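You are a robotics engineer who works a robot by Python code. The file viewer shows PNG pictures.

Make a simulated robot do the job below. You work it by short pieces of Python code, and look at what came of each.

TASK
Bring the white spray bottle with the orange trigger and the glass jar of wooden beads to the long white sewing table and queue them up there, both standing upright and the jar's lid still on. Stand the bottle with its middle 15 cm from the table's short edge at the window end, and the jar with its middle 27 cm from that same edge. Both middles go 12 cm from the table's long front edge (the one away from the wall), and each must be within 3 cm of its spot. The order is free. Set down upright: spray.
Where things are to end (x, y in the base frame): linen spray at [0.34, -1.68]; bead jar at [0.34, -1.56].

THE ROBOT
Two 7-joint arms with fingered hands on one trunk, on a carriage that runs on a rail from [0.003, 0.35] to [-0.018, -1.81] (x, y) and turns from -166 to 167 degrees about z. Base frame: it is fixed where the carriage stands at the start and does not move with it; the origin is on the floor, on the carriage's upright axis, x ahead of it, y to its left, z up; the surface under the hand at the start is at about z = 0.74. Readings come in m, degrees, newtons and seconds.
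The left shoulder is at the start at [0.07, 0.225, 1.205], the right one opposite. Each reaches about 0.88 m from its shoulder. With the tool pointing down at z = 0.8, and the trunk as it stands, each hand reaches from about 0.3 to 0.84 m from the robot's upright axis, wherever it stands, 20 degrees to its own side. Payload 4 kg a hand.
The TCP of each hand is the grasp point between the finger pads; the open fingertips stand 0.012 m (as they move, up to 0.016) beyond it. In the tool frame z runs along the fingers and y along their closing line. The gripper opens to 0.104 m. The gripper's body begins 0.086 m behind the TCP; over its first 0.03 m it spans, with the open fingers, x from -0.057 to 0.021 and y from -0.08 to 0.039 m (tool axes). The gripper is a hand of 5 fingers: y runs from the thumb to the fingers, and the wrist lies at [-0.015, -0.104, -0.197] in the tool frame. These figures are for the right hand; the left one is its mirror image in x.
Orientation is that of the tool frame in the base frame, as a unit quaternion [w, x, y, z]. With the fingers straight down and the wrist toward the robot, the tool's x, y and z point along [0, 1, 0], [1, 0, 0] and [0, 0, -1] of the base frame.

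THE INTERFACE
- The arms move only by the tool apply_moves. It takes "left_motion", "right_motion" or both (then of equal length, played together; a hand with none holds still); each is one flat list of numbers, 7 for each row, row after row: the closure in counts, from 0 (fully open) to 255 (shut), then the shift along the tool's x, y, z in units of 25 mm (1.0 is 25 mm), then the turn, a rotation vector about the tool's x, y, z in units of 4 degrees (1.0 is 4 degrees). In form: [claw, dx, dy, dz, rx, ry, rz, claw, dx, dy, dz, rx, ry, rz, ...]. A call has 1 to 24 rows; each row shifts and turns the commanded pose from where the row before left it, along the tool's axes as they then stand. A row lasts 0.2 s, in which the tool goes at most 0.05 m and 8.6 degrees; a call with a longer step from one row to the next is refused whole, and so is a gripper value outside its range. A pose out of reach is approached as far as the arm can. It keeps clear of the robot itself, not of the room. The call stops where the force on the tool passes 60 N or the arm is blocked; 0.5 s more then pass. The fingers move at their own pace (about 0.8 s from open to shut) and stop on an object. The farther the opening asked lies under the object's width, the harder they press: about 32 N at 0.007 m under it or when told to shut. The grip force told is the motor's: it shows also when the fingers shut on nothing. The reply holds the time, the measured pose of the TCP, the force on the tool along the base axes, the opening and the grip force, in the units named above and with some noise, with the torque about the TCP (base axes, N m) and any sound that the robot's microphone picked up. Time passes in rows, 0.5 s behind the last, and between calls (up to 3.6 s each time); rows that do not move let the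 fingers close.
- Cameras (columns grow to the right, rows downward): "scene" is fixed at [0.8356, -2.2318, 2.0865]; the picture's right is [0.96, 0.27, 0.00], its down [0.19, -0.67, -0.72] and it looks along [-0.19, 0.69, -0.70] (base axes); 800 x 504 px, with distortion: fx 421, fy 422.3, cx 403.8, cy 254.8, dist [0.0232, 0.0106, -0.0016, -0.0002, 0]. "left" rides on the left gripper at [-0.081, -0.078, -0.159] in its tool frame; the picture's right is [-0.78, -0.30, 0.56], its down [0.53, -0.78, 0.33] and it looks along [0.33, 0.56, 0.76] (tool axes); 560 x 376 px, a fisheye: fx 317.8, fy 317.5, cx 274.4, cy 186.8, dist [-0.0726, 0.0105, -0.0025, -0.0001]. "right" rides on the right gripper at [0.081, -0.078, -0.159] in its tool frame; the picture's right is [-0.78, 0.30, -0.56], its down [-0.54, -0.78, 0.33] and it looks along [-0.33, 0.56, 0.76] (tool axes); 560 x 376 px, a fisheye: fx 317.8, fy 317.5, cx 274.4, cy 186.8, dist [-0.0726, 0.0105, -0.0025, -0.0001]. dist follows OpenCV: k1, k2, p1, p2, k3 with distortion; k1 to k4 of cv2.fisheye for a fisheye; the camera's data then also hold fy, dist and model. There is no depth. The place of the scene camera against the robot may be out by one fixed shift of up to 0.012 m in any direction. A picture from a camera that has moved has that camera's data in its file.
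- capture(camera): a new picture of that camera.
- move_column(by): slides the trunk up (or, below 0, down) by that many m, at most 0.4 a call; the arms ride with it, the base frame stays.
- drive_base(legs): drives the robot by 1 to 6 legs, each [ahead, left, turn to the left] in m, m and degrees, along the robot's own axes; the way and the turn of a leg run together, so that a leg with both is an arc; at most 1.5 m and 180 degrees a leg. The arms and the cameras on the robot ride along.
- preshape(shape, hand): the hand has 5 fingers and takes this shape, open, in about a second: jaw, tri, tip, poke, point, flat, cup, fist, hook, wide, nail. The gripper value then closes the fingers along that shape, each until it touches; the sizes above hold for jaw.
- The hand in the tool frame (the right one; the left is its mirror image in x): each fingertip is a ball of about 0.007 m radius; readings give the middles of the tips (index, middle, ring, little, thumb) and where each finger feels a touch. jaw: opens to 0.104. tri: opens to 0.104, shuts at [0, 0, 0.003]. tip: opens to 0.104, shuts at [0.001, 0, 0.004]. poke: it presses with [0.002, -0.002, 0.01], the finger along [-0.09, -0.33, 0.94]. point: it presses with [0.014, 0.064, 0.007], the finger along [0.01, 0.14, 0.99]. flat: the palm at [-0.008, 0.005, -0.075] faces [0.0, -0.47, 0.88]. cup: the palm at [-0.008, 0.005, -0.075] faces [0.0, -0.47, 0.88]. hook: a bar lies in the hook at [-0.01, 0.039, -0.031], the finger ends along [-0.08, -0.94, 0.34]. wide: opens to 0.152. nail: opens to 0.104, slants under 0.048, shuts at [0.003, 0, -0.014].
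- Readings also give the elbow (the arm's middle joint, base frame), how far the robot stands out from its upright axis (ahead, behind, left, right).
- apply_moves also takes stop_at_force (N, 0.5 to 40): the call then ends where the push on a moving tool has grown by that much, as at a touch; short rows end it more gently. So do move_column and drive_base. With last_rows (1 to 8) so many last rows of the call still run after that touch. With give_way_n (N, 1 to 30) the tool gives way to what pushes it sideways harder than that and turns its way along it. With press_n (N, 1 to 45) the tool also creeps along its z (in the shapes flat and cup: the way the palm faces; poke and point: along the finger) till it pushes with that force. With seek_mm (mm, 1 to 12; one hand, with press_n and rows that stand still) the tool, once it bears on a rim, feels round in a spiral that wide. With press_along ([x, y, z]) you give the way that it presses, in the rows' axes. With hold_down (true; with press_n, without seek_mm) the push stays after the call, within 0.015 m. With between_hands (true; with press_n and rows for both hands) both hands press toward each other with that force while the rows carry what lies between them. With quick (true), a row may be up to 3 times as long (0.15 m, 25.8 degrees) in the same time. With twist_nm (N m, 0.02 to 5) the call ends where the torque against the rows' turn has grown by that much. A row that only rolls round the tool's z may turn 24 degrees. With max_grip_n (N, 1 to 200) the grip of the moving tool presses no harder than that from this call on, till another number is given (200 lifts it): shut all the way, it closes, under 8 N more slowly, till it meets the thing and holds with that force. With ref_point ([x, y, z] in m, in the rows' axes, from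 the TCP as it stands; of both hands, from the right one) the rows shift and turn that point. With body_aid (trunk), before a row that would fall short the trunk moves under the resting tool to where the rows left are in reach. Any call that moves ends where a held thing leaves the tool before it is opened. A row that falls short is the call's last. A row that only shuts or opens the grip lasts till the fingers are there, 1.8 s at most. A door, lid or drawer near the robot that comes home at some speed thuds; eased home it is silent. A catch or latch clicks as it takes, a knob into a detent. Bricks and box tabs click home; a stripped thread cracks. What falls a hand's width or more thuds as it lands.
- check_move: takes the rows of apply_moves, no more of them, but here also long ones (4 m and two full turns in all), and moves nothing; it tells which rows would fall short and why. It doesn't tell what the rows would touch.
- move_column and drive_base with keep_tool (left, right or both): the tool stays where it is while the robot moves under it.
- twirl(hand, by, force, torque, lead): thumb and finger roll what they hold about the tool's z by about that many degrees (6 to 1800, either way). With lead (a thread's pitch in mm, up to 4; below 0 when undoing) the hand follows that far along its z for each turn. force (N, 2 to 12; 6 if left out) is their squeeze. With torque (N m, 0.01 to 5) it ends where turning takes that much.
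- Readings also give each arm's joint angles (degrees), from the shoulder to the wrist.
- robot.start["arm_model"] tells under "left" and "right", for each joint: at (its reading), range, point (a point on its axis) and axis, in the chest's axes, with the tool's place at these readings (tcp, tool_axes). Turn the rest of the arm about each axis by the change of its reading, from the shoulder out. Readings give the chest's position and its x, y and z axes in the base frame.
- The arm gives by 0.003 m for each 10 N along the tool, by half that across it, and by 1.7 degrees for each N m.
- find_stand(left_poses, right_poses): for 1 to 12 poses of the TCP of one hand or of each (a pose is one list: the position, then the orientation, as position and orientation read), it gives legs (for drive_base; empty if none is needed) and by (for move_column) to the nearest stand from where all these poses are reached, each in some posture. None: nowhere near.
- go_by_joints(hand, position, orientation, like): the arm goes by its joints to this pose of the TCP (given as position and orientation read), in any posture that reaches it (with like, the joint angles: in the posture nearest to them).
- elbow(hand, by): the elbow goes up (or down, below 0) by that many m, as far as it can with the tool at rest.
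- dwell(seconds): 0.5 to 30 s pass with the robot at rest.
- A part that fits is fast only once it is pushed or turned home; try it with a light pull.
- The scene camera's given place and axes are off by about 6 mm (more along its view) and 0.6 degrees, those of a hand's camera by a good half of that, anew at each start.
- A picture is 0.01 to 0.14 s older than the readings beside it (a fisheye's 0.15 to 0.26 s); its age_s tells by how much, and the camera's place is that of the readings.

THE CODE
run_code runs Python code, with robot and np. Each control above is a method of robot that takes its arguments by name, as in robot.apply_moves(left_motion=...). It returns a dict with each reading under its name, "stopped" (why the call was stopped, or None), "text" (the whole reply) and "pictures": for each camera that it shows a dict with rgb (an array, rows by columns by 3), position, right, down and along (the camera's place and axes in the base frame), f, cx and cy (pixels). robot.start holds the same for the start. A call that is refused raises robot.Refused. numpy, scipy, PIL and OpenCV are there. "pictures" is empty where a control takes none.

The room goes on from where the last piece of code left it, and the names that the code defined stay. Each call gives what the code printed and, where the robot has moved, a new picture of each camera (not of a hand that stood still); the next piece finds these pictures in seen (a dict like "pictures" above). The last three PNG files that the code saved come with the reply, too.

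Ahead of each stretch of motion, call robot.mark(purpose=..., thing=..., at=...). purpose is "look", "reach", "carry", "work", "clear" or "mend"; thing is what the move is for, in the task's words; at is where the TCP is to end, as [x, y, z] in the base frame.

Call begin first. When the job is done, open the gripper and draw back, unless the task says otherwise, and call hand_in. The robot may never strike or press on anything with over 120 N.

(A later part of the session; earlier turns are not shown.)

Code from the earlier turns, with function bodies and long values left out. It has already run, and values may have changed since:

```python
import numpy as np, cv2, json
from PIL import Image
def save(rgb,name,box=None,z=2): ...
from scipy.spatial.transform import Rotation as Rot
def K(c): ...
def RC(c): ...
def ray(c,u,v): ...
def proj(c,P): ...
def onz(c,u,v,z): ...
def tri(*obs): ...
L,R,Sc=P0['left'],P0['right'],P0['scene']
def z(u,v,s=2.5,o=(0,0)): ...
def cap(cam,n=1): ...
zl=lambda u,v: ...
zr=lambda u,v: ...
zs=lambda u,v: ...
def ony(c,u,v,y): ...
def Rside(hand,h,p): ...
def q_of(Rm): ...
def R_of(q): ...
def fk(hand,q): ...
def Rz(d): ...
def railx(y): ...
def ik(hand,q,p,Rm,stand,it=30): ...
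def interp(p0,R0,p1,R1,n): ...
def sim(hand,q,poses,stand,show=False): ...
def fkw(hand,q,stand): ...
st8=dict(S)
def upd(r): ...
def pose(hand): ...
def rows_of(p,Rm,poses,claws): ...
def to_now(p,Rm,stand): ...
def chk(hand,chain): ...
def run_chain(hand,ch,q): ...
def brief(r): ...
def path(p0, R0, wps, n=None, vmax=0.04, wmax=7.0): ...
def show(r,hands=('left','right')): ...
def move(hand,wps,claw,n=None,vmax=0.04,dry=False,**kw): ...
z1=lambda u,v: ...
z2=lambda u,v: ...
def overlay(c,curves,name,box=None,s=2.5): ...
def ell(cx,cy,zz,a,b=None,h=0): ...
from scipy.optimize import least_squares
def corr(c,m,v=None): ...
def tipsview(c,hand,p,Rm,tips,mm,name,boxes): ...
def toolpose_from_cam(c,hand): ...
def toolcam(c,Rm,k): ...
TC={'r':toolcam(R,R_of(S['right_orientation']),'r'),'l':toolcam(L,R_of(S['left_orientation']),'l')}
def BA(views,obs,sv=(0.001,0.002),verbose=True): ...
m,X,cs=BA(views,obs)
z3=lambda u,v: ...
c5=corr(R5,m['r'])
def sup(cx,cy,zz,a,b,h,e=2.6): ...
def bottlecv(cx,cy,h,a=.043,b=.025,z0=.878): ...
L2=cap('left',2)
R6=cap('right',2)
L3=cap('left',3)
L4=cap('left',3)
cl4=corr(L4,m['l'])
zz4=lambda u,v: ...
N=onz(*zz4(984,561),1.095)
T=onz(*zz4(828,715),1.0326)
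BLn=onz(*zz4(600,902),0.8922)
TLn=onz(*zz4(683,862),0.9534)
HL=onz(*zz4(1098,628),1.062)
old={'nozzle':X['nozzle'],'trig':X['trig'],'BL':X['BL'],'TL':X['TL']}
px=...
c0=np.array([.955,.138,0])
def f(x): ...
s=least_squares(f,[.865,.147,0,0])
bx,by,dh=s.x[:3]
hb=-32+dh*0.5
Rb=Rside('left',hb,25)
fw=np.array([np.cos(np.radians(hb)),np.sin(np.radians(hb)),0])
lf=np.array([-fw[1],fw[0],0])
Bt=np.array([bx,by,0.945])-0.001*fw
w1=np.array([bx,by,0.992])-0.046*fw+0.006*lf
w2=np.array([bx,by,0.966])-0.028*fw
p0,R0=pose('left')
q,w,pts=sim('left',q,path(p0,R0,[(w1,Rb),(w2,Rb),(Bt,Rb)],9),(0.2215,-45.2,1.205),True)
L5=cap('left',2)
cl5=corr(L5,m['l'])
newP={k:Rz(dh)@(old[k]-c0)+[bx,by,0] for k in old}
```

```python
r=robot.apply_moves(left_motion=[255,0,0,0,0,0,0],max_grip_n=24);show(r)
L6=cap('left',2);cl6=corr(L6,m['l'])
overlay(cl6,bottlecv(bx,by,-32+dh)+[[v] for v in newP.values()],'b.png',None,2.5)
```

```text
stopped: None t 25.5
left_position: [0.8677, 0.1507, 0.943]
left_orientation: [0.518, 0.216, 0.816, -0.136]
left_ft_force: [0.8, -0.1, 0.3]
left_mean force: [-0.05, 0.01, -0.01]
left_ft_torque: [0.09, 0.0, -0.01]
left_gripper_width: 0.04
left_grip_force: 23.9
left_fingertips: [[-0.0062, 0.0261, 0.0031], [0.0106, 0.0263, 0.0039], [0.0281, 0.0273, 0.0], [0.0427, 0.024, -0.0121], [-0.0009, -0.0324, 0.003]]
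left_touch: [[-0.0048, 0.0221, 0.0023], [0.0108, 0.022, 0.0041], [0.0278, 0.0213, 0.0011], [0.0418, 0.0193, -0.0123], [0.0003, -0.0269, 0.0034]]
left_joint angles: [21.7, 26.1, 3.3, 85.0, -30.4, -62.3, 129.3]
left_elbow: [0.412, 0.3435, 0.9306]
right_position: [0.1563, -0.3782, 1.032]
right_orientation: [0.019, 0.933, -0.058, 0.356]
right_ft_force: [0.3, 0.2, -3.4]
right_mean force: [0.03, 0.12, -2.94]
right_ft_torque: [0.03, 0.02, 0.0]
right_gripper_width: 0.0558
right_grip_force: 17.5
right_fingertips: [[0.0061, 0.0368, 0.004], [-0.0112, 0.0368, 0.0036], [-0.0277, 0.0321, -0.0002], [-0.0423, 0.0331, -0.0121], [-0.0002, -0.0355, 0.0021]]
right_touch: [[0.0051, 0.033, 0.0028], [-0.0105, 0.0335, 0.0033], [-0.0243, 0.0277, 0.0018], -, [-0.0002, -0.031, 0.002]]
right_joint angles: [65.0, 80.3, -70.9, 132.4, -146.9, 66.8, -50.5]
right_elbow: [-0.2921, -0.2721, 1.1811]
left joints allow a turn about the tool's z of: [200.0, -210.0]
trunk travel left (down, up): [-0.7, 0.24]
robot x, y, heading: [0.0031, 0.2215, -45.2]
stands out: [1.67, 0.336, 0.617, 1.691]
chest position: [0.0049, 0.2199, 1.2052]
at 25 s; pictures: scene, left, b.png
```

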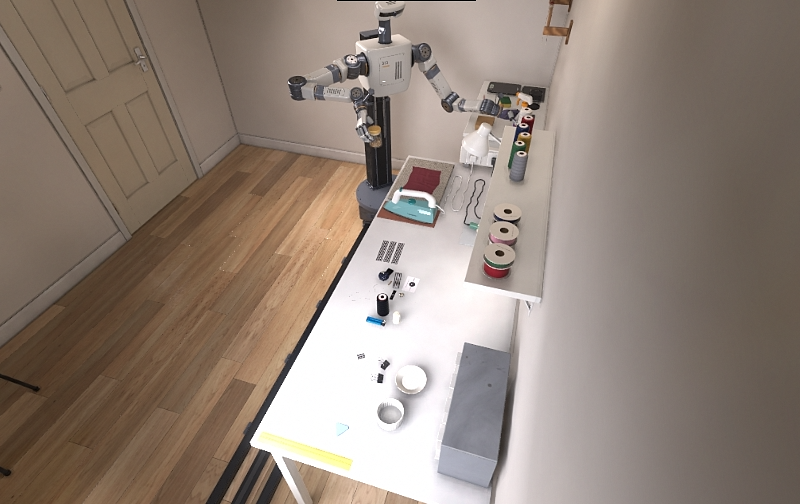

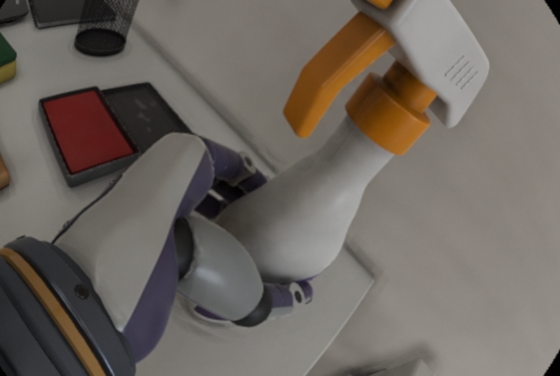

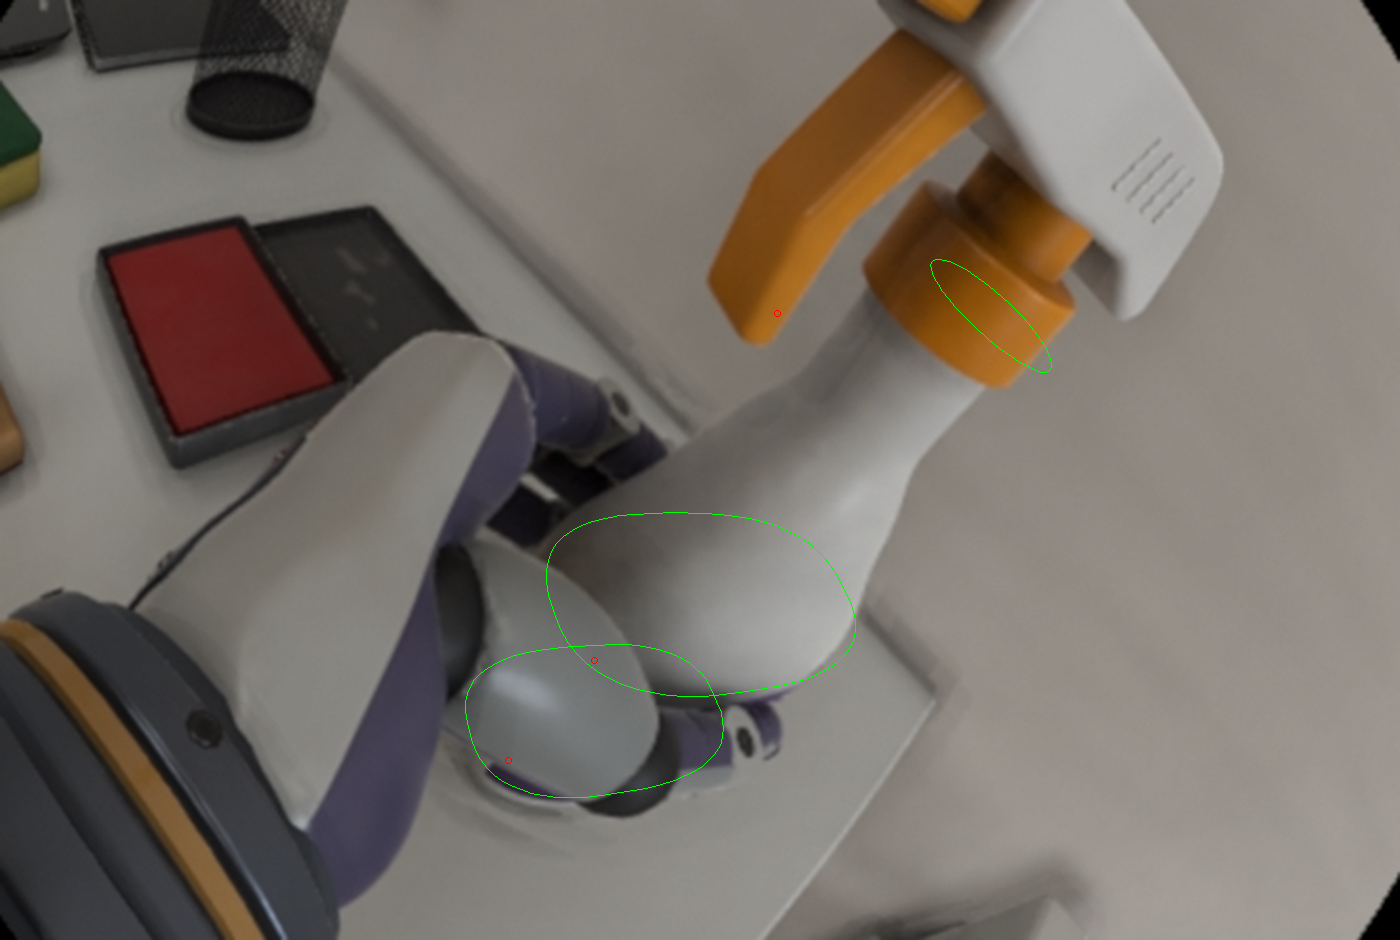

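```python
pB,RB=pose('left')
base_w=np.array([bx,by,.878])-0.003*fw-0.0012*lf
bot_in_tool=RB.T@(base_w-pB);bot_up=RB.T@[0,0,1];print(bot_in_tool,bot_up)
c6=corr(R6,m['r']);cl2=corr(L2,m['l'])
Pl,e=tri((c5,415,5),(Sc,*z(581,590,4,(330,0))));print('lamp rim centre',Pl,e)
print('rim',onz(c5,368,6,Pl[2]),onz(c5,462,6,Pl[2]),onz(c5,415,12,Pl[2]),onz(Sc,*z(527,575,4,(330,0)),Pl[2]))
print('iron button',tri((c6,*z(444,355)),(Sc,*z(286,756,4,(330,0)))))
print('cone top',tri((c6,*z(577,39)),(Sc,*z(610,268,4,(230,230)))))
print('mat corner',tri((cl2,*z(1160,537)),(cs['R'],*z(330,668))))
print('floor wall',onz(c6,*z(800,147),0),onz(c6,*z(1000,168),0),'chair',onz(c6,*z(1246,273),0))
print('table edge',onz(c6,*z(697,385),.74),onz(c6,*z(745,170),.74),onz(c6,*z(787,5),.74))
print('strips',tri((c6,*z(606,297)),(Sc,*z(614,41,4,(230,230)))),tri((c6,*z(499,301)),(Sc,*z(698,53,4,(230,230)))),tri((c6,*z(629,211)),(Sc,*z(584,123,4,(230,230)))))
B=(0.2215,-45.2,1.205)
for C in [(-1.18,-45.2,1.205),(-1.22,-45.2,1.205)]:
    hb0=np.degrees(np.arctan2(RB[1,2],RB[0,2]))
    ch=[(pB+[-.01,0,.06],RB,B),([0.42,-0.16,1.07],Rside('left',-115,25),B),([0.34,-1.68,0.87],Rside('left',-125,25),C),([0.34,-1.68,0.805],Rside('left',-125,25),C),([0.41,-1.58,0.87],Rside('left',-125,25),C),([0.50,-1.40,1.0],Rside('left',-110,30),C)]
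    print(chk('left',ch)['text'].split('\n')[0])
    q=st8['left_joint angles'];p0,R0=pose('left')
    for c in ch:
        p1,R1_=to_now(*c);q,w,pts=sim('left',q,interp(p0,R0,p1,R1_,12),B);p0,R0=p1,R1_;print('   ',q.round(0),round(w,4),pts[3],pts[5])
    ch=[([0.25,-1.60,0.95],Rside('right',-5,48),C),([0.34,-1.56,0.85],Rside('right',-5,48),C),([0.34,-1.56,0.794],Rside('right',-5,48),C),([0.27,-1.55,0.93],Rside('right',-5,48),C)]
    print(chk('right',ch)['text'].split('\n')[0])
    q=st8['right_joint angles'];p0,R0=pose('right')
    for c in ch:
        p1,R1_=to_now(*c);q,w,pts=sim('right',q,interp(p0,R0,p1,R1_,12),B);p0,R0=p1,R1_;print('   ',q.round(0),round(w,4),pts[3],pts[5])
```

```text
[ 0.0602 -0.0031  0.0248] [-0.9047  0.0018 -0.426 ]
lamp rim centre [ 0.6772 -0.434   1.0692] [0.0038, 0.0038]
rim [ 0.6962 -0.3586  1.0692] [ 0.6425 -0.5311  1.0692] [ 0.6538 -0.4035  1.0692] [ 0.6129 -0.4122  1.0692]
iron button (array([ 0.3617, -0.5955,  0.8859]), [0.0042, 0.0042])
cone top (array([ 0.4687, -1.2324,  0.8354]), [0.0009, 0.0009])
mat corner (array([ 0.5332, -0.0853,  0.7405]), [0.0012, 0.0012])
floor wall [ 0.2663 -2.3778  0.    ] [-0.342  -2.3591  0.    ] chair [-1.0935 -2.0227  0.    ]
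table edge [ 0.2313 -0.7135  0.74  ] [ 0.2326 -1.0396  0.74  ] [ 0.2268 -1.6227  0.74  ]
strips (array([ 0.336 , -0.817 ,  0.7378]), [0.0024, 0.0024]) (array([ 0.44  , -0.8099,  0.7377]), [0.0007, 0.0007]) (array([ 0.3461, -0.9574,  0.7372]), [0.0011, 0.0011])
every row is in reach
    [ 25.  28.   3.  91. -26. -70. 123.] 0.0 [0.4273 0.3409 0.9424] [0.6484 0.1494 1.0735]
    [ 30.  25. -30. 124.  24. -64.  93.] 0.0 [0.4267 0.3026 0.9432] [0.4067 0.0504 1.14  ]
    [ 27.  11. -46.  87.  19. -28.  83.] 0.0 [0.365  0.2506 0.9121] [ 0.3774 -0.0685  0.94  ]
    [ 26.  10. -48.  76.  19. -17.  81.] 0.0001 [0.354  0.2497 0.9068] [ 0.3774 -0.0685  0.8751]
    [ 25.  32. -47.  98.  31. -22.  83.] 0.0 [0.4274 0.3514 0.9431] [0.4474 0.0315 0.94  ]
    [  5.  63. -17. 129.  33. -36. 102.] 0.0 [0.4469 0.52   1.0494] [0.4796 0.2032 1.0859]
every row is in reach
    [  79.   41. -105.  136. -164.   97.  -17.] 0.0001 [-0.0741 -0.3205  1.147 ] [ 0.1333 -0.0836  1.0868]
    [  78.   18. -118.  112. -164.   91.   -2.] 0.0001 [ 0.0518 -0.2764  1.1253] [ 0.2233 -0.0436  0.9869]
    [  78.   12. -129.  105. -164.   85.    8.] 0.0001 [ 0.0816 -0.2572  1.1234] [ 0.2233 -0.0436  0.9309]
    [  82.   28. -113.  133. -161.  103.   -5.] 0.0 [ 0.0042 -0.3039  1.1533] [ 0.1533 -0.0336  1.0668]
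every row is in reach
    [ 25.  28.   3.  91. -26. -70. 123.] 0.0 [0.4273 0.3409 0.9424] [0.6484 0.1494 1.0735]
    [ 30.  25. -30. 124.  24. -64.  93.] 0.0 [0.4267 0.3026 0.9432] [0.4067 0.0504 1.14  ]
    [ 22.  16. -44.  95.  19. -30.  83.] 0.0 [0.3667 0.29   0.905 ] [ 0.3778 -0.0285  0.94  ]
    [ 21.  15. -47.  85.  19. -19.  81.] 0.0001 [0.3554 0.2904 0.8993] [ 0.3778 -0.0285  0.8751]
    [ 20.  38. -45. 104.  32. -21.  84.] 0.0 [0.4275 0.3913 0.9496] [0.4478 0.0715 0.94  ]
    [-13.  71.  -3. 132.  33. -28. 107.] 0.0001 [0.4356 0.5606 1.0936] [0.48   0.2432 1.0859]
every row is in reach
    [  77.   35. -105.  138. -164.  105.  -13.] 0.0001 [-0.0363 -0.3115  1.1324] [ 0.1337 -0.0436  1.0868]
    [  75.   14. -117.  113. -164.   97.   -2.] 0.0001 [ 0.0718 -0.2587  1.1078] [ 0.2237 -0.0036  0.9869]
    [  75.    9. -127.  106. -164.   91.    7.] 0.0001 [ 0.0946 -0.2406  1.1039] [ 0.2237 -0.0036  0.9309]
    [  77.   22. -110.  134. -162.  111.   -5.] 0.0 [ 0.0338 -0.2853  1.1241] [0.1537 0.0064 1.0668]
at 25 s; pictures: scene
```

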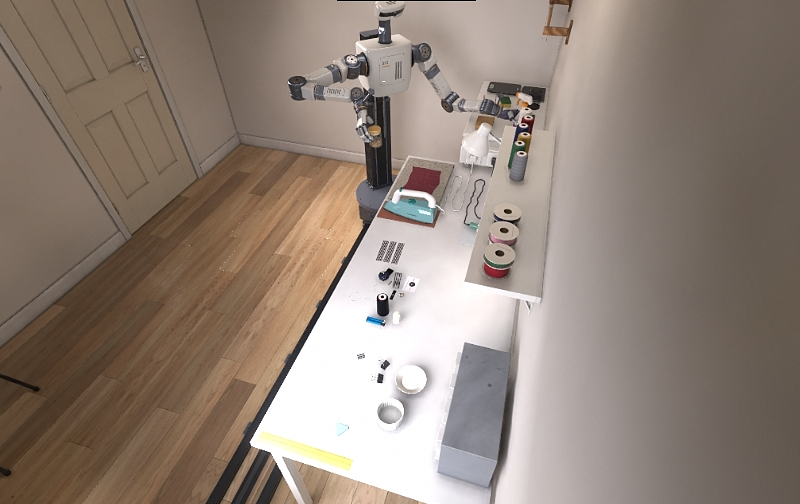

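```python
robot.mark(purpose='carry',thing='white spray bottle with the orange trigger',at=[0.34,-1.68,0.805])
r=robot.move_column(by=0.11);show(r)
L7=cap('left',1)
p,Rm=pose('left')
if r['stopped'] is None and st8['left_gripper_width']>0.03:
    r=move('left',[([0.62,0.06,1.075],Rside('left',-70,25)),([0.41,-0.17,1.08],Rside('left',-118,25))],255,vmax=0.038)
L8=cap('left',2)
```

```text
stopped: None t 27.4
left_position: [0.8665, 0.1503, 1.0525]
left_orientation: [0.518, 0.216, 0.816, -0.137]
left_ft_force: [-0.2, -0.1, -5.3]
left_ft_torque: [0.0, -0.07, -0.02]
left_gripper_width: 0.0387
left_grip_force: 23.4
left_fingertips: [[-0.0049, 0.0258, 0.0038], [0.0106, 0.0263, 0.0039], [0.0269, 0.0261, 0.001], [0.0434, 0.0233, -0.0116], [-0.0002, -0.0322, 0.0029]]
left_touch: [[-0.0049, 0.0211, 0.0028], [0.0111, 0.0217, 0.0044], [0.027, 0.0219, 0.0004], [0.0419, 0.018, -0.0109], [0.0002, -0.0265, 0.0027]]
left_joint angles: [21.6, 26.2, 3.1, 85.2, -30.3, -62.5, 129.5]
left_elbow: [0.4122, 0.3467, 1.0364]
right_position: [0.1581, -0.3785, 1.1421]
right_orientation: [0.019, 0.933, -0.057, 0.355]
right_ft_force: [0.8, 0.7, -3.6]
right_ft_torque: [0.05, 0.01, 0.02]
right_gripper_width: 0.0558
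right_grip_force: 17.6
right_fingertips: [[0.0061, 0.0368, 0.004], [-0.0112, 0.0368, 0.0036], [-0.0277, 0.0321, -0.0002], [-0.0423, 0.0331, -0.0121], [-0.0002, -0.0355, 0.0021]]
right_touch: [[0.0059, 0.0327, 0.0024], [-0.0096, 0.0328, 0.0044], [-0.0248, 0.0282, 0.0018], -, [-0.0013, -0.0319, 0.0022]]
right_joint angles: [65.2, 80.2, -70.8, 132.4, -146.6, 67.1, -50.7]
right_elbow: [-0.2915, -0.2733, 1.2893]
trunk travel left (down, up): [-0.81, 0.13]
robot x, y, heading: [0.0031, 0.2215, -45.2]
stands out: [1.67, 0.336, 0.617, 1.691]
chest position: [0.0046, 0.2196, 1.3135]
20 rows: every row is in reach
stopped: None t 31.8
left_position: [0.4114, -0.1722, 1.0798]
left_orientation: [0.278, 0.721, 0.434, -0.462]
left_ft_force: [-0.4, 0.2, -4.6]
left_ft_torque: [-0.07, -0.02, 0.01]
left_gripper_width: 0.0379
left_grip_force: 24.1
left_fingertips: [[-0.0071, 0.0257, 0.0041], [0.0106, 0.0263, 0.0039], [0.0273, 0.0262, 0.0003], [0.0434, 0.0233, -0.0116], [0.0012, -0.0314, 0.0027]]
left_touch: [[-0.0062, 0.0215, 0.0028], [0.0106, 0.0219, 0.0041], [0.0284, 0.0203, 0.0001], [0.0428, 0.0183, -0.0113], [0.0008, -0.0284, 0.0026]]
left_joint angles: [22.9, 28.7, -37.8, 116.2, 18.3, -45.1, 95.3]
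left_elbow: [0.4124, 0.3423, 1.0391]
left joints allow a turn about the tool's z of: [340.0, -120.0]
trunk travel left (down, up): [-0.81, 0.13]
robot x, y, heading: [0.0031, 0.2215, -45.2]
stands out: [1.67, 0.336, 0.454, 1.691]
chest position: [0.0044, 0.219, 1.3143]
at 32 s; pictures: scene, right, left
```

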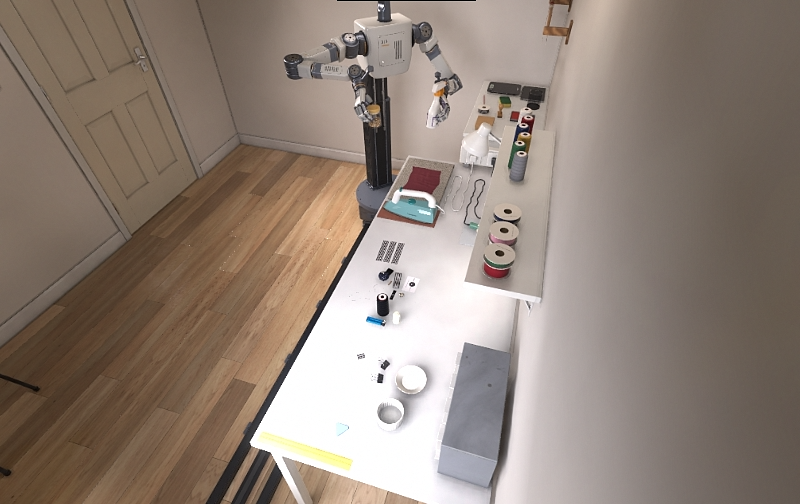

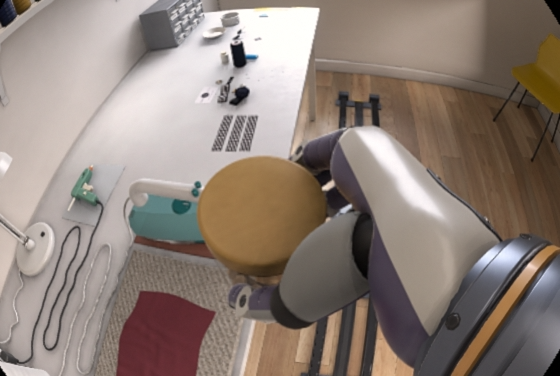

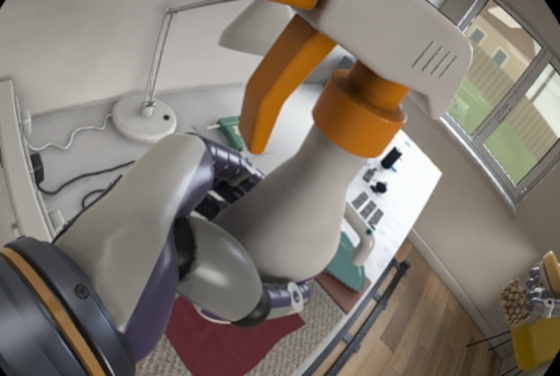

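```python
ims=[overlay(c,[],None,(200,0,520,330),2) for c in (L6,L7,L8)]
Image.fromarray(np.hstack([np.array(i) for i in ims])).save('a.png')
overlay(L8,[],'b.png',(180,0,520,340),4)
overlay(L5,[],'c.png',(180,0,520,340),4)
```

```text
at 32 s; pictures: a.png, b.png, c.png
```

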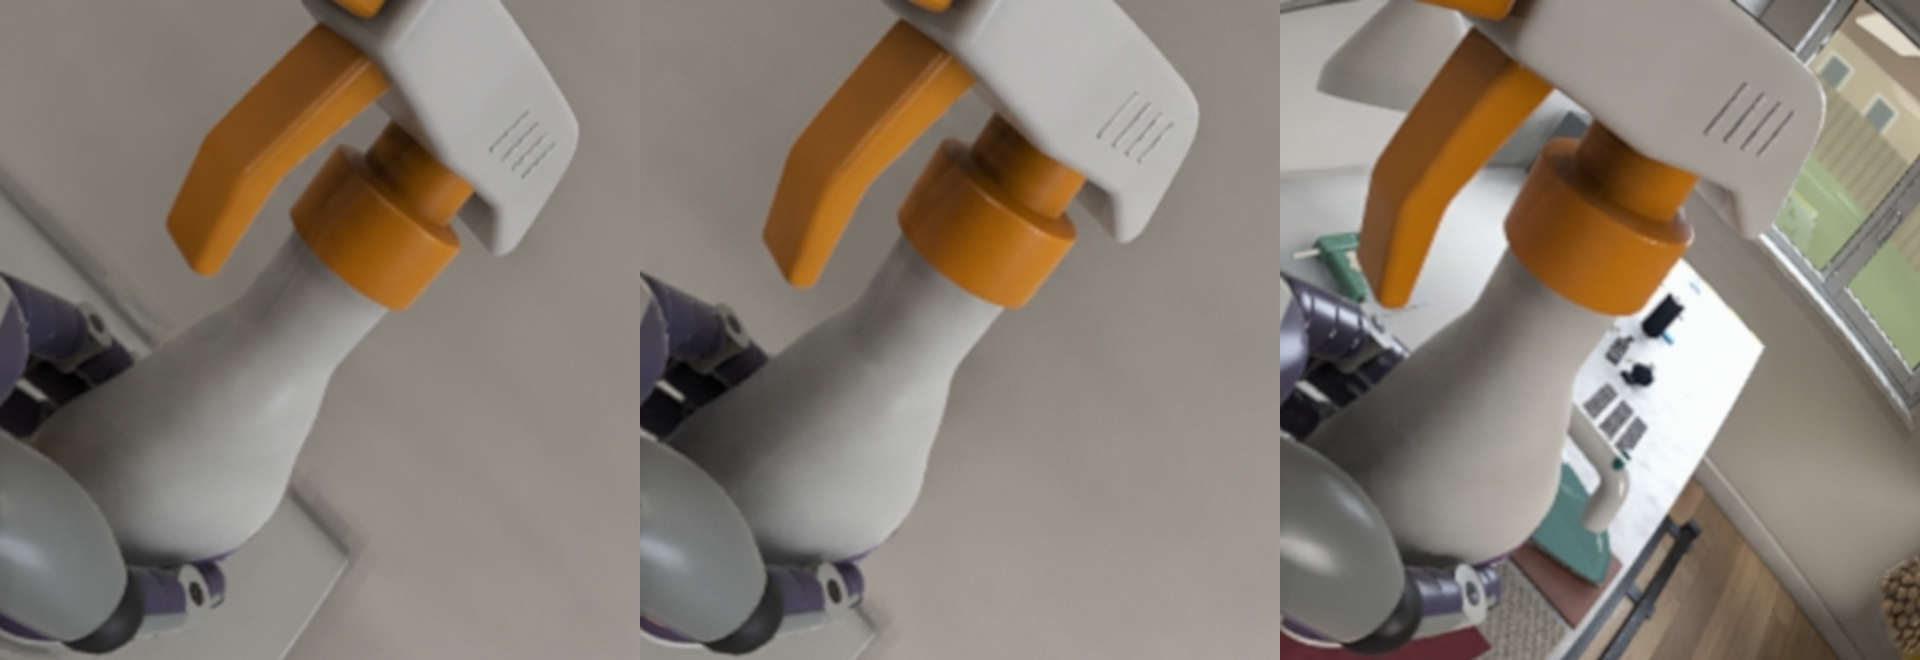

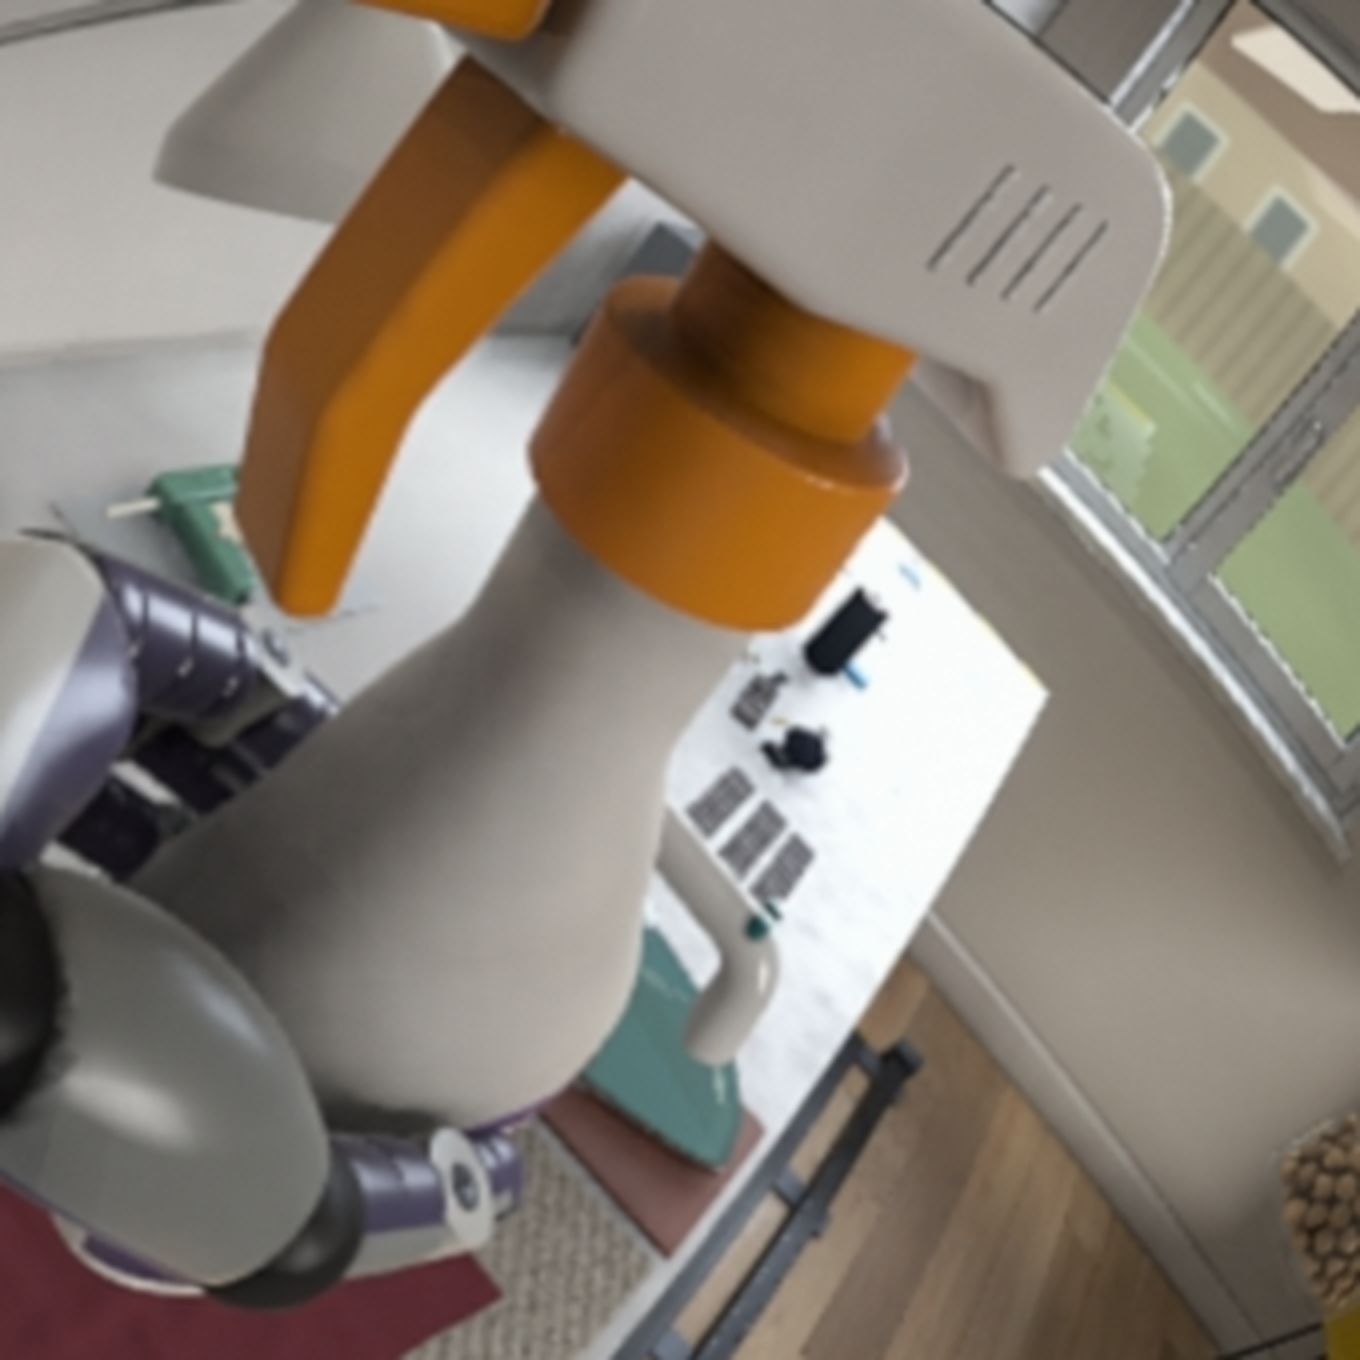

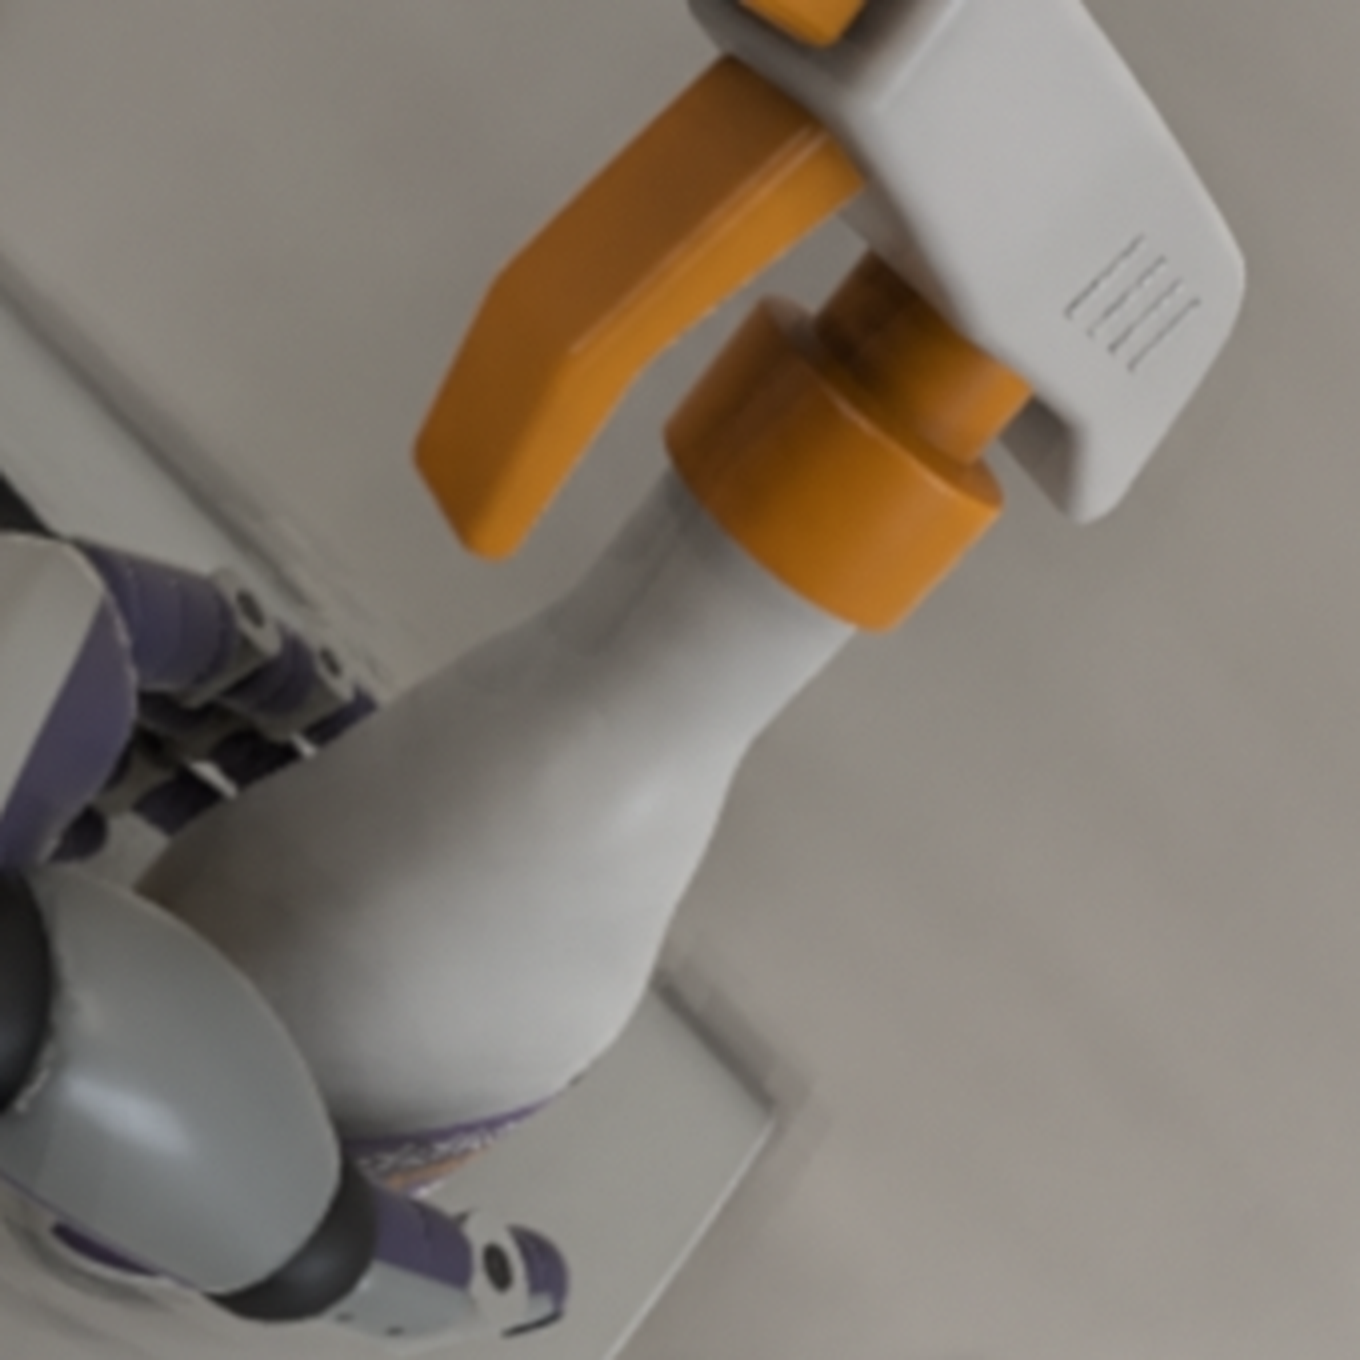

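```python
a4=lambda u,v:z(u,v,4,(180,0)); a5=lambda u,v:z(u,v,5,(210,170))
F5=dict(tf=a4(414,455),tn=a4(478,555),kf=a4(500,275),kn=a4(572,352),rf=a4(730,55),rn=a4(822,122),g1t=a4(1143,235),g1b=a4(1066,314),g4t=a4(1200,297),g4b=a4(1131,370),hb=a4(1088,520),BL=a4(52,1228),hf=a4(868,115))
F4=dict(tf=a5(577,523),tn=a5(630,620),kf=a5(678,432),hf=a5(995,428),BL=a5(148,949),hb=a5(1145,402))
F8=dict(tf=a4(237,515),tn=a4(280,608),kf=a4(268,342),kn=a4(322,420),rf=a4(468,57),rn=a4(553,127),g1t=a4(1013,165),g1b=a4(930,268),g4t=a4(1107,221),g4b=a4(1035,310),hb=a4(1022,476),BL=a4(85,1240),hf=a4(553,105))
Bf=np.c_[fw,lf,[0,0,1]];Bo=np.array([bx,by,.878])
for k in F4:
    P,e=tri((cl4,*F4[k]),(cl5,*F5[k]));print(k,Bf.T@(P-Bo),e)
```

```text
tf [-0.0447  0.0049  0.1561] [0.0032, 0.0032]
tn [-0.0415 -0.0064  0.1545] [0.003, 0.003]
kf [-0.0473  0.0051  0.176 ] [0.0032, 0.0032]
hf [-0.042  -0.0121  0.2052] [0.0015, 0.0015]
BL [-0.0419 -0.015   0.0169] [0.004, 0.004]
hb [ 0.0395 -0.0059  0.1817] [0.0014, 0.0014]
at 32 s; pictures: none, as the robot has not moved
```

```python
lat=dict(tf=.005,tn=-.0065,kf=.005,kn=-.0065,rf=.005,rn=-.0065,g1t=-.013,g1b=-.013,g4t=-.013,g4b=-.013,hb=-.010,BL=-.016,hf=-.012)
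TCl=corr(TC['l'],m['l'])
# bottle frame in tool frame at the grasp
Rtb0=RB.T@Bf; ptb0=RB.T@(Bo-pB)
M={}
for k,u in F5.items():
    o,d=ray(TCl,*u);o=Rtb0.T@(o-ptb0);d=Rtb0.T@d;M[k]=o+d*(lat[k]-o[1])/d[1]
print({k:v.round(4) for k,v in M.items()})
def fitB(F):
    def f(x):
        Rr=Rot.from_rotvec(x[3:]).as_matrix();res=[]
        for k,u in F.items(): res+=list(proj(TCl,Rr@(Rtb0@M[k]+ptb0)+x[:3])[0]-u)
        return np.r_[res,x[:3]/0.003]
    s=least_squares(f,np.zeros(6),x_scale=0.01);Rr=Rot.from_rotvec(s.x[3:]).as_matrix()
    print('shift',s.x[:3],'rot in bottle axes (fw,left,up) deg',Rtb0.T@np.degrees(s.x[3:]),'rms',np.sqrt(np.mean(s.fun**2)).round(2))
    return Rr@Rtb0,Rr@ptb0+s.x[:3]
a2=lambda u,v,i:z(u-640*i,v,2,(200,0))
F6=dict(tf=a2(165,225,0),tn=a2(198,273,0),kf=a2(208,134,0),rf=a2(322,24,0),g1t=a2(529,110,0),g1b=a2(489,151,0),g4t=a2(556,142,0),g4b=a2(522,178,0),hb=a2(502,255,0))
F7=dict(tf=a2(763,238,1),tn=a2(793,285,1),kf=a2(795,143,1),rf=a2(901,20,1),g1t=a2(1137,92,1),g1b=a2(1098,136,1),g4t=a2(1173,122,1),g4b=a2(1139,162,1),hb=a2(1126,242,1))
for F in (F6,F7,F8): Rtb,ptb=fitB(F)
p,Rm=pose('left');print('bottle up in world',Rm@Rtb[:,2],'base',p+Rm@ptb)
L9=cap('left',2);print('change since',np.abs(L9['rgb'].astype(int)-L8['rgb']).mean())
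save(cap('scene',3)['rgb'],'a.png',(340,50,480,150),9)
```

```text
{'tf': array([-0.0479,  0.005 ,  0.1546]), 'tn': array([-0.0449, -0.0065,  0.1533]), 'kf': array([-0.0506,  0.005 ,  0.1742]), 'kn': array([-0.0492, -0.0065,  0.1746]), 'rf': array([-0.0438,  0.005 ,  0.2011]), 'rn': array([-0.0421, -0.0065,  0.2012]), 'g1t': array([-0.0078, -0.013 ,  0.2124]), 'g1b': array([-0.0098, -0.013 ,  0.2009]), 'g4t': array([ 0.008 , -0.013 ,  0.2126]), 'g4b': array([ 0.0063, -0.013 ,  0.2009]), 'hb': array([ 0.0275, -0.01  ,  0.1826]), 'BL': array([-0.0455, -0.016 ,  0.0169]), 'hf': array([-0.0441, -0.012 ,  0.2041])}
shift [-0.0003 -0.0002 -0.0003] rot in bottle axes (fw,left,up) deg [-0.6273 -0.0571  0.403 ] rms 0.3
shift [ 0.0008 -0.0002 -0.0002] rot in bottle axes (fw,left,up) deg [-0.8505 -4.1427  0.8051] rms 0.47
shift [0.001  0.0001 0.0005] rot in bottle axes (fw,left,up) deg [ 0.6851 -9.4552 -0.0873] rms 1.67
bottle up in world [0.0725 0.1574 0.9849] base [ 0.4052 -0.1815  1.0146]
change since 2.3047492401215806
at 32 s; pictures: a.png
```

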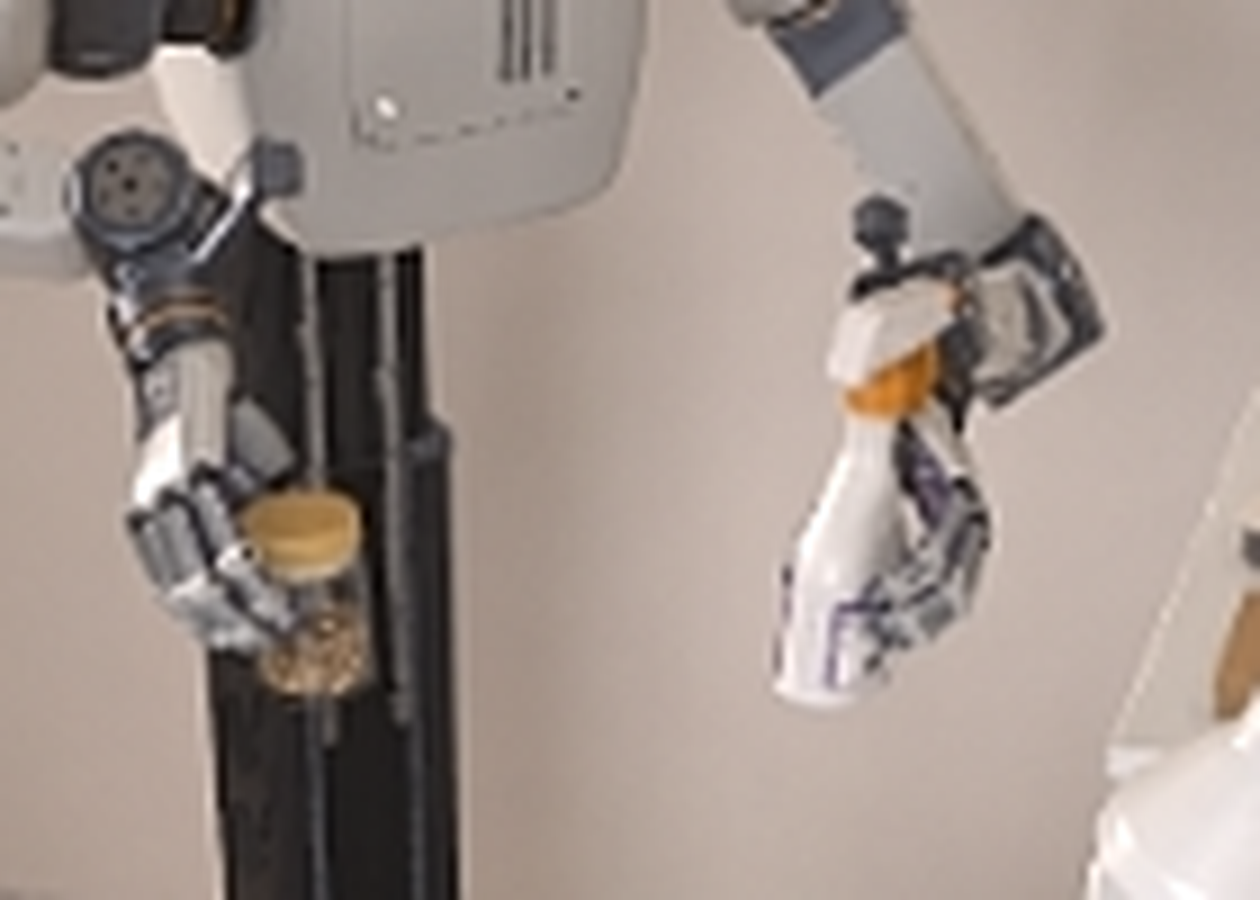

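```python
def upright(Rm,up_tool,heading):
    # tool orientation nearest to Rm in which the held thing is upright, tool z at the given heading
    u=Rm@up_tool;ax=np.cross(u,[0,0,1]);Rn=Rot.from_rotvec(ax/np.linalg.norm(ax)*np.arcsin(np.linalg.norm(ax))).as_matrix()@Rm
    return Rz(heading-np.degrees(np.arctan2(Rn[1,2],Rn[0,2])))@Rn
robot.mark(purpose='mend',thing='white spray bottle with the orange trigger',at=[0.40,-0.19,1.075])
r=move('left',[([0.40,-0.19,1.075],Rside('left',-120,36))],255,n=4,max_grip_n=34)
L10=cap('left',2)
ims=[overlay(c,[],None,(200,0,520,330),2) for c in (L8,L10)]
Image.fromarray(np.hstack([np.array(i) for i in ims])).save('a.png')
```

```text
4 rows: every row is in reach
stopped: None t 32.9
left_position: [0.3994, -0.1905, 1.079]
left_orientation: [0.226, 0.773, 0.445, -0.391]
left_ft_force: [0.9, 0.7, -4.5]
left_ft_torque: [-0.01, 0.01, 0.01]
left_gripper_width: 0.0349
left_grip_force: 31.9
left_fingertips: [[-0.006, 0.0266, 0.0041], [0.0106, 0.0263, 0.0039], [0.0263, 0.026, -0.0002], [0.0421, 0.0221, -0.012], [-0.0008, -0.0322, 0.0018]]
left_touch: [[-0.0055, 0.0225, 0.0038], [0.0104, 0.0215, 0.0048], [0.0268, 0.0211, -0.0003], [0.042, 0.0176, -0.0111], [-0.0008, -0.0272, 0.0029]]
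left_joint angles: [31.6, 25.8, -43.0, 114.5, 20.0, -58.5, 91.0]
left_elbow: [0.4332, 0.2984, 1.0554]
left joints allow a turn about the tool's z of: [350.0, -110.0]
trunk travel left (down, up): [-0.81, 0.13]
robot x, y, heading: [0.0031, 0.2215, -45.2]
stands out: [1.67, 0.336, 0.436, 1.691]
chest position: [0.0043, 0.2187, 1.3144]
at 33 s; pictures: scene, left, a.png
```

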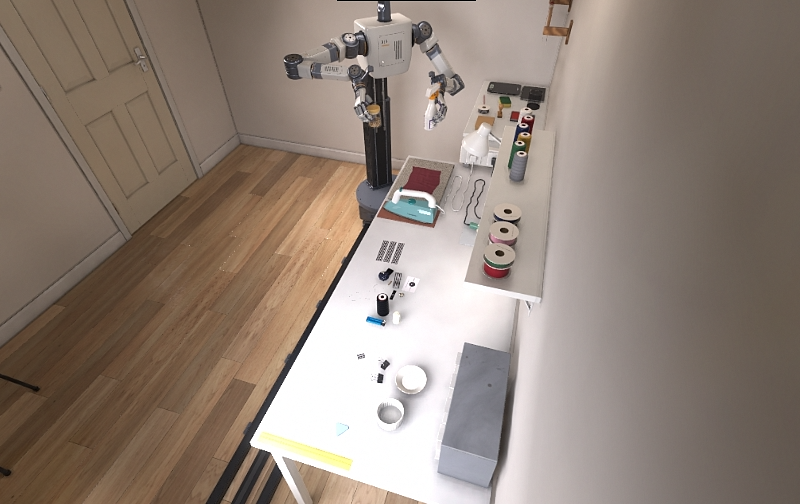

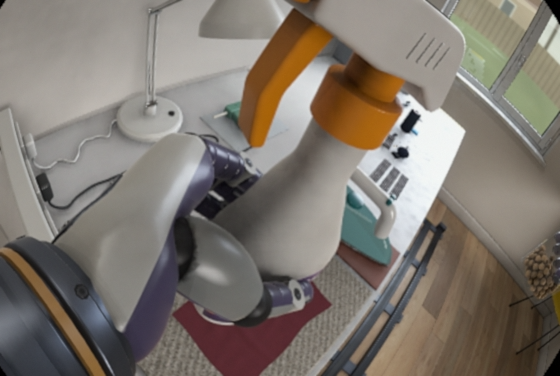

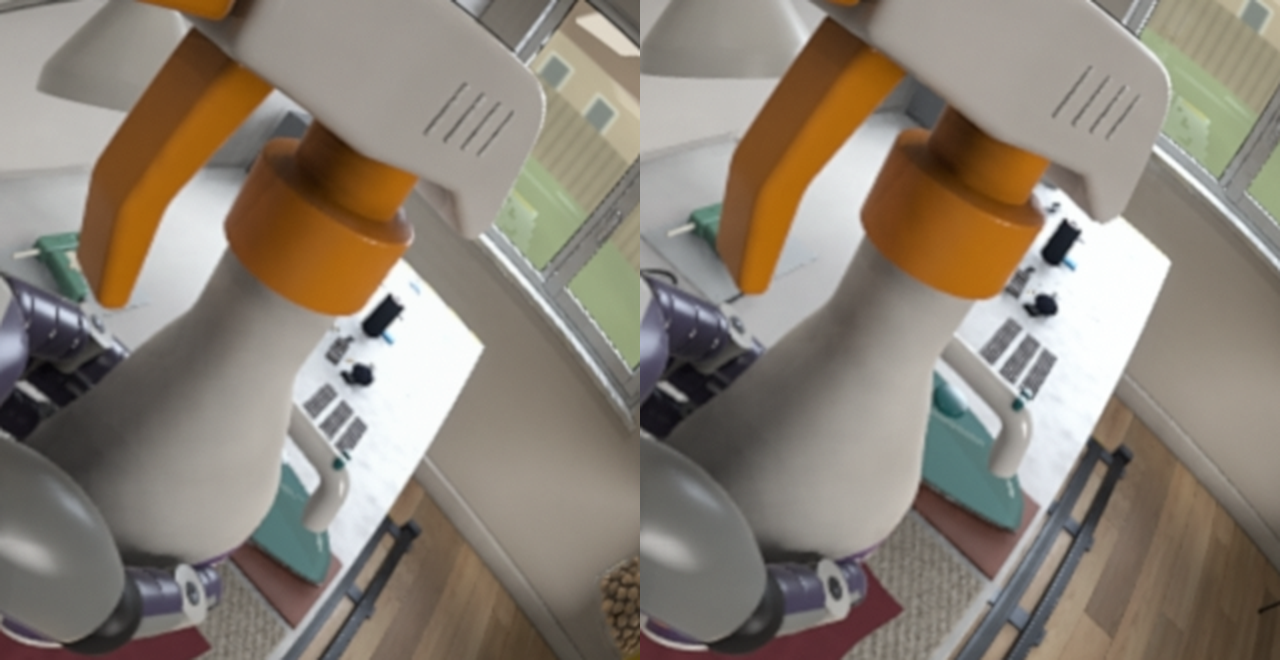

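```python
C=(-1.19,-45.2,1.314)
ch=[([0.34,-1.68,0.87],Rside('left',-125,37),C),([0.34,-1.68,0.805],Rside('left',-125,37),C),([0.40,-1.595,0.88],Rside('left',-125,37),C),([0.50,-1.42,1.02],Rside('left',-110,37),C)]
t1=chk('left',ch)['text'].split('\n')[0]
ch=[([0.26,-1.60,1.0],Rside('right',-5,48),C),([0.34,-1.56,0.85],Rside('right',-5,48),C),([0.34,-1.56,0.794],Rside('right',-5,48),C),([0.27,-1.55,0.93],Rside('right',-5,48),C)]
t2=chk('right',ch)['text'].split('\n')[0];print(t1,'|',t2)
if 'every' in t1 and 'every' in t2:
    x,y,hd=st8['robot x, y, heading'];d=Rz(hd).T@[railx(C[0])-railx(y),C[0]-y,0];print(d)
    robot.mark(purpose='carry',thing='white spray bottle with the orange trigger and glass jar of wooden beads',at=[0.34,-1.68,0.805])
    r=robot.drive_base(legs=[[float(d[0]),float(d[1]),0.0]]);show(r)
    L11=cap('left',3);R7=cap('right',3);Sc3=cap('scene',3)
    overlay(L11,[],'b.png',None,2.5);overlay(R7,[],'c.png',None,2.5)
```

```text
every row is in reach | every row is in reach
[ 0.9919 -1.0043  0.    ]
stopped: None t 39.8
left_position: [0.3728, -1.6119, 1.0762]
left_orientation: [0.219, 0.78, 0.434, -0.395]
left_ft_force: [0.5, -0.9, -4.6]
left_ft_torque: [-0.04, -0.01, 0.02]
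left_gripper_width: 0.0349
left_grip_force: 31.9
left_fingertips: [[-0.006, 0.0266, 0.0041], [0.0106, 0.0263, 0.0039], [0.0263, 0.026, -0.0002], [0.0431, 0.0217, -0.0106], [0.0001, -0.0319, 0.0031]]
left_touch: [[-0.0061, 0.0222, 0.0039], [0.0106, 0.0221, 0.004], [0.0276, 0.0211, 0.0004], [0.0427, 0.0171, -0.0093], [-0.0001, -0.0266, 0.0038]]
left_joint angles: [31.5, 25.9, -43.0, 114.5, 20.0, -58.4, 91.0]
left_elbow: [0.4221, -1.1209, 1.0569]
right_position: [0.124, -1.7925, 1.1402]
right_orientation: [0.024, 0.932, -0.074, 0.354]
right_ft_force: [-0.7, -0.3, -2.3]
right_ft_torque: [0.01, 0.03, 0.01]
right_gripper_width: 0.0556
right_grip_force: 18.0
right_fingertips: [[0.0057, 0.0366, 0.004], [-0.0112, 0.0368, 0.0036], [-0.0277, 0.0321, -0.0002], [-0.0423, 0.0331, -0.0121], [-0.0002, -0.0355, 0.0021]]
right_touch: [[0.0056, 0.0329, 0.0033], [-0.0103, 0.0333, 0.0037], [-0.0255, 0.028, 0.0009], -, [-0.0007, -0.0302, 0.0016]]
right_joint angles: [65.1, 80.3, -70.8, 132.4, -146.6, 66.9, -50.7]
right_elbow: [-0.3192, -1.6749, 1.2906]
trunk travel left (down, up): [-0.809, 0.131]
robot x, y, heading: [-0.0115, -1.1854, -46.8]
stands out: [0.695, 1.36, 1.305, 0.672]
chest position: [-0.0106, -1.1896, 1.3148]
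at 40 s; pictures: scene, right, left, b.png, c.png
```

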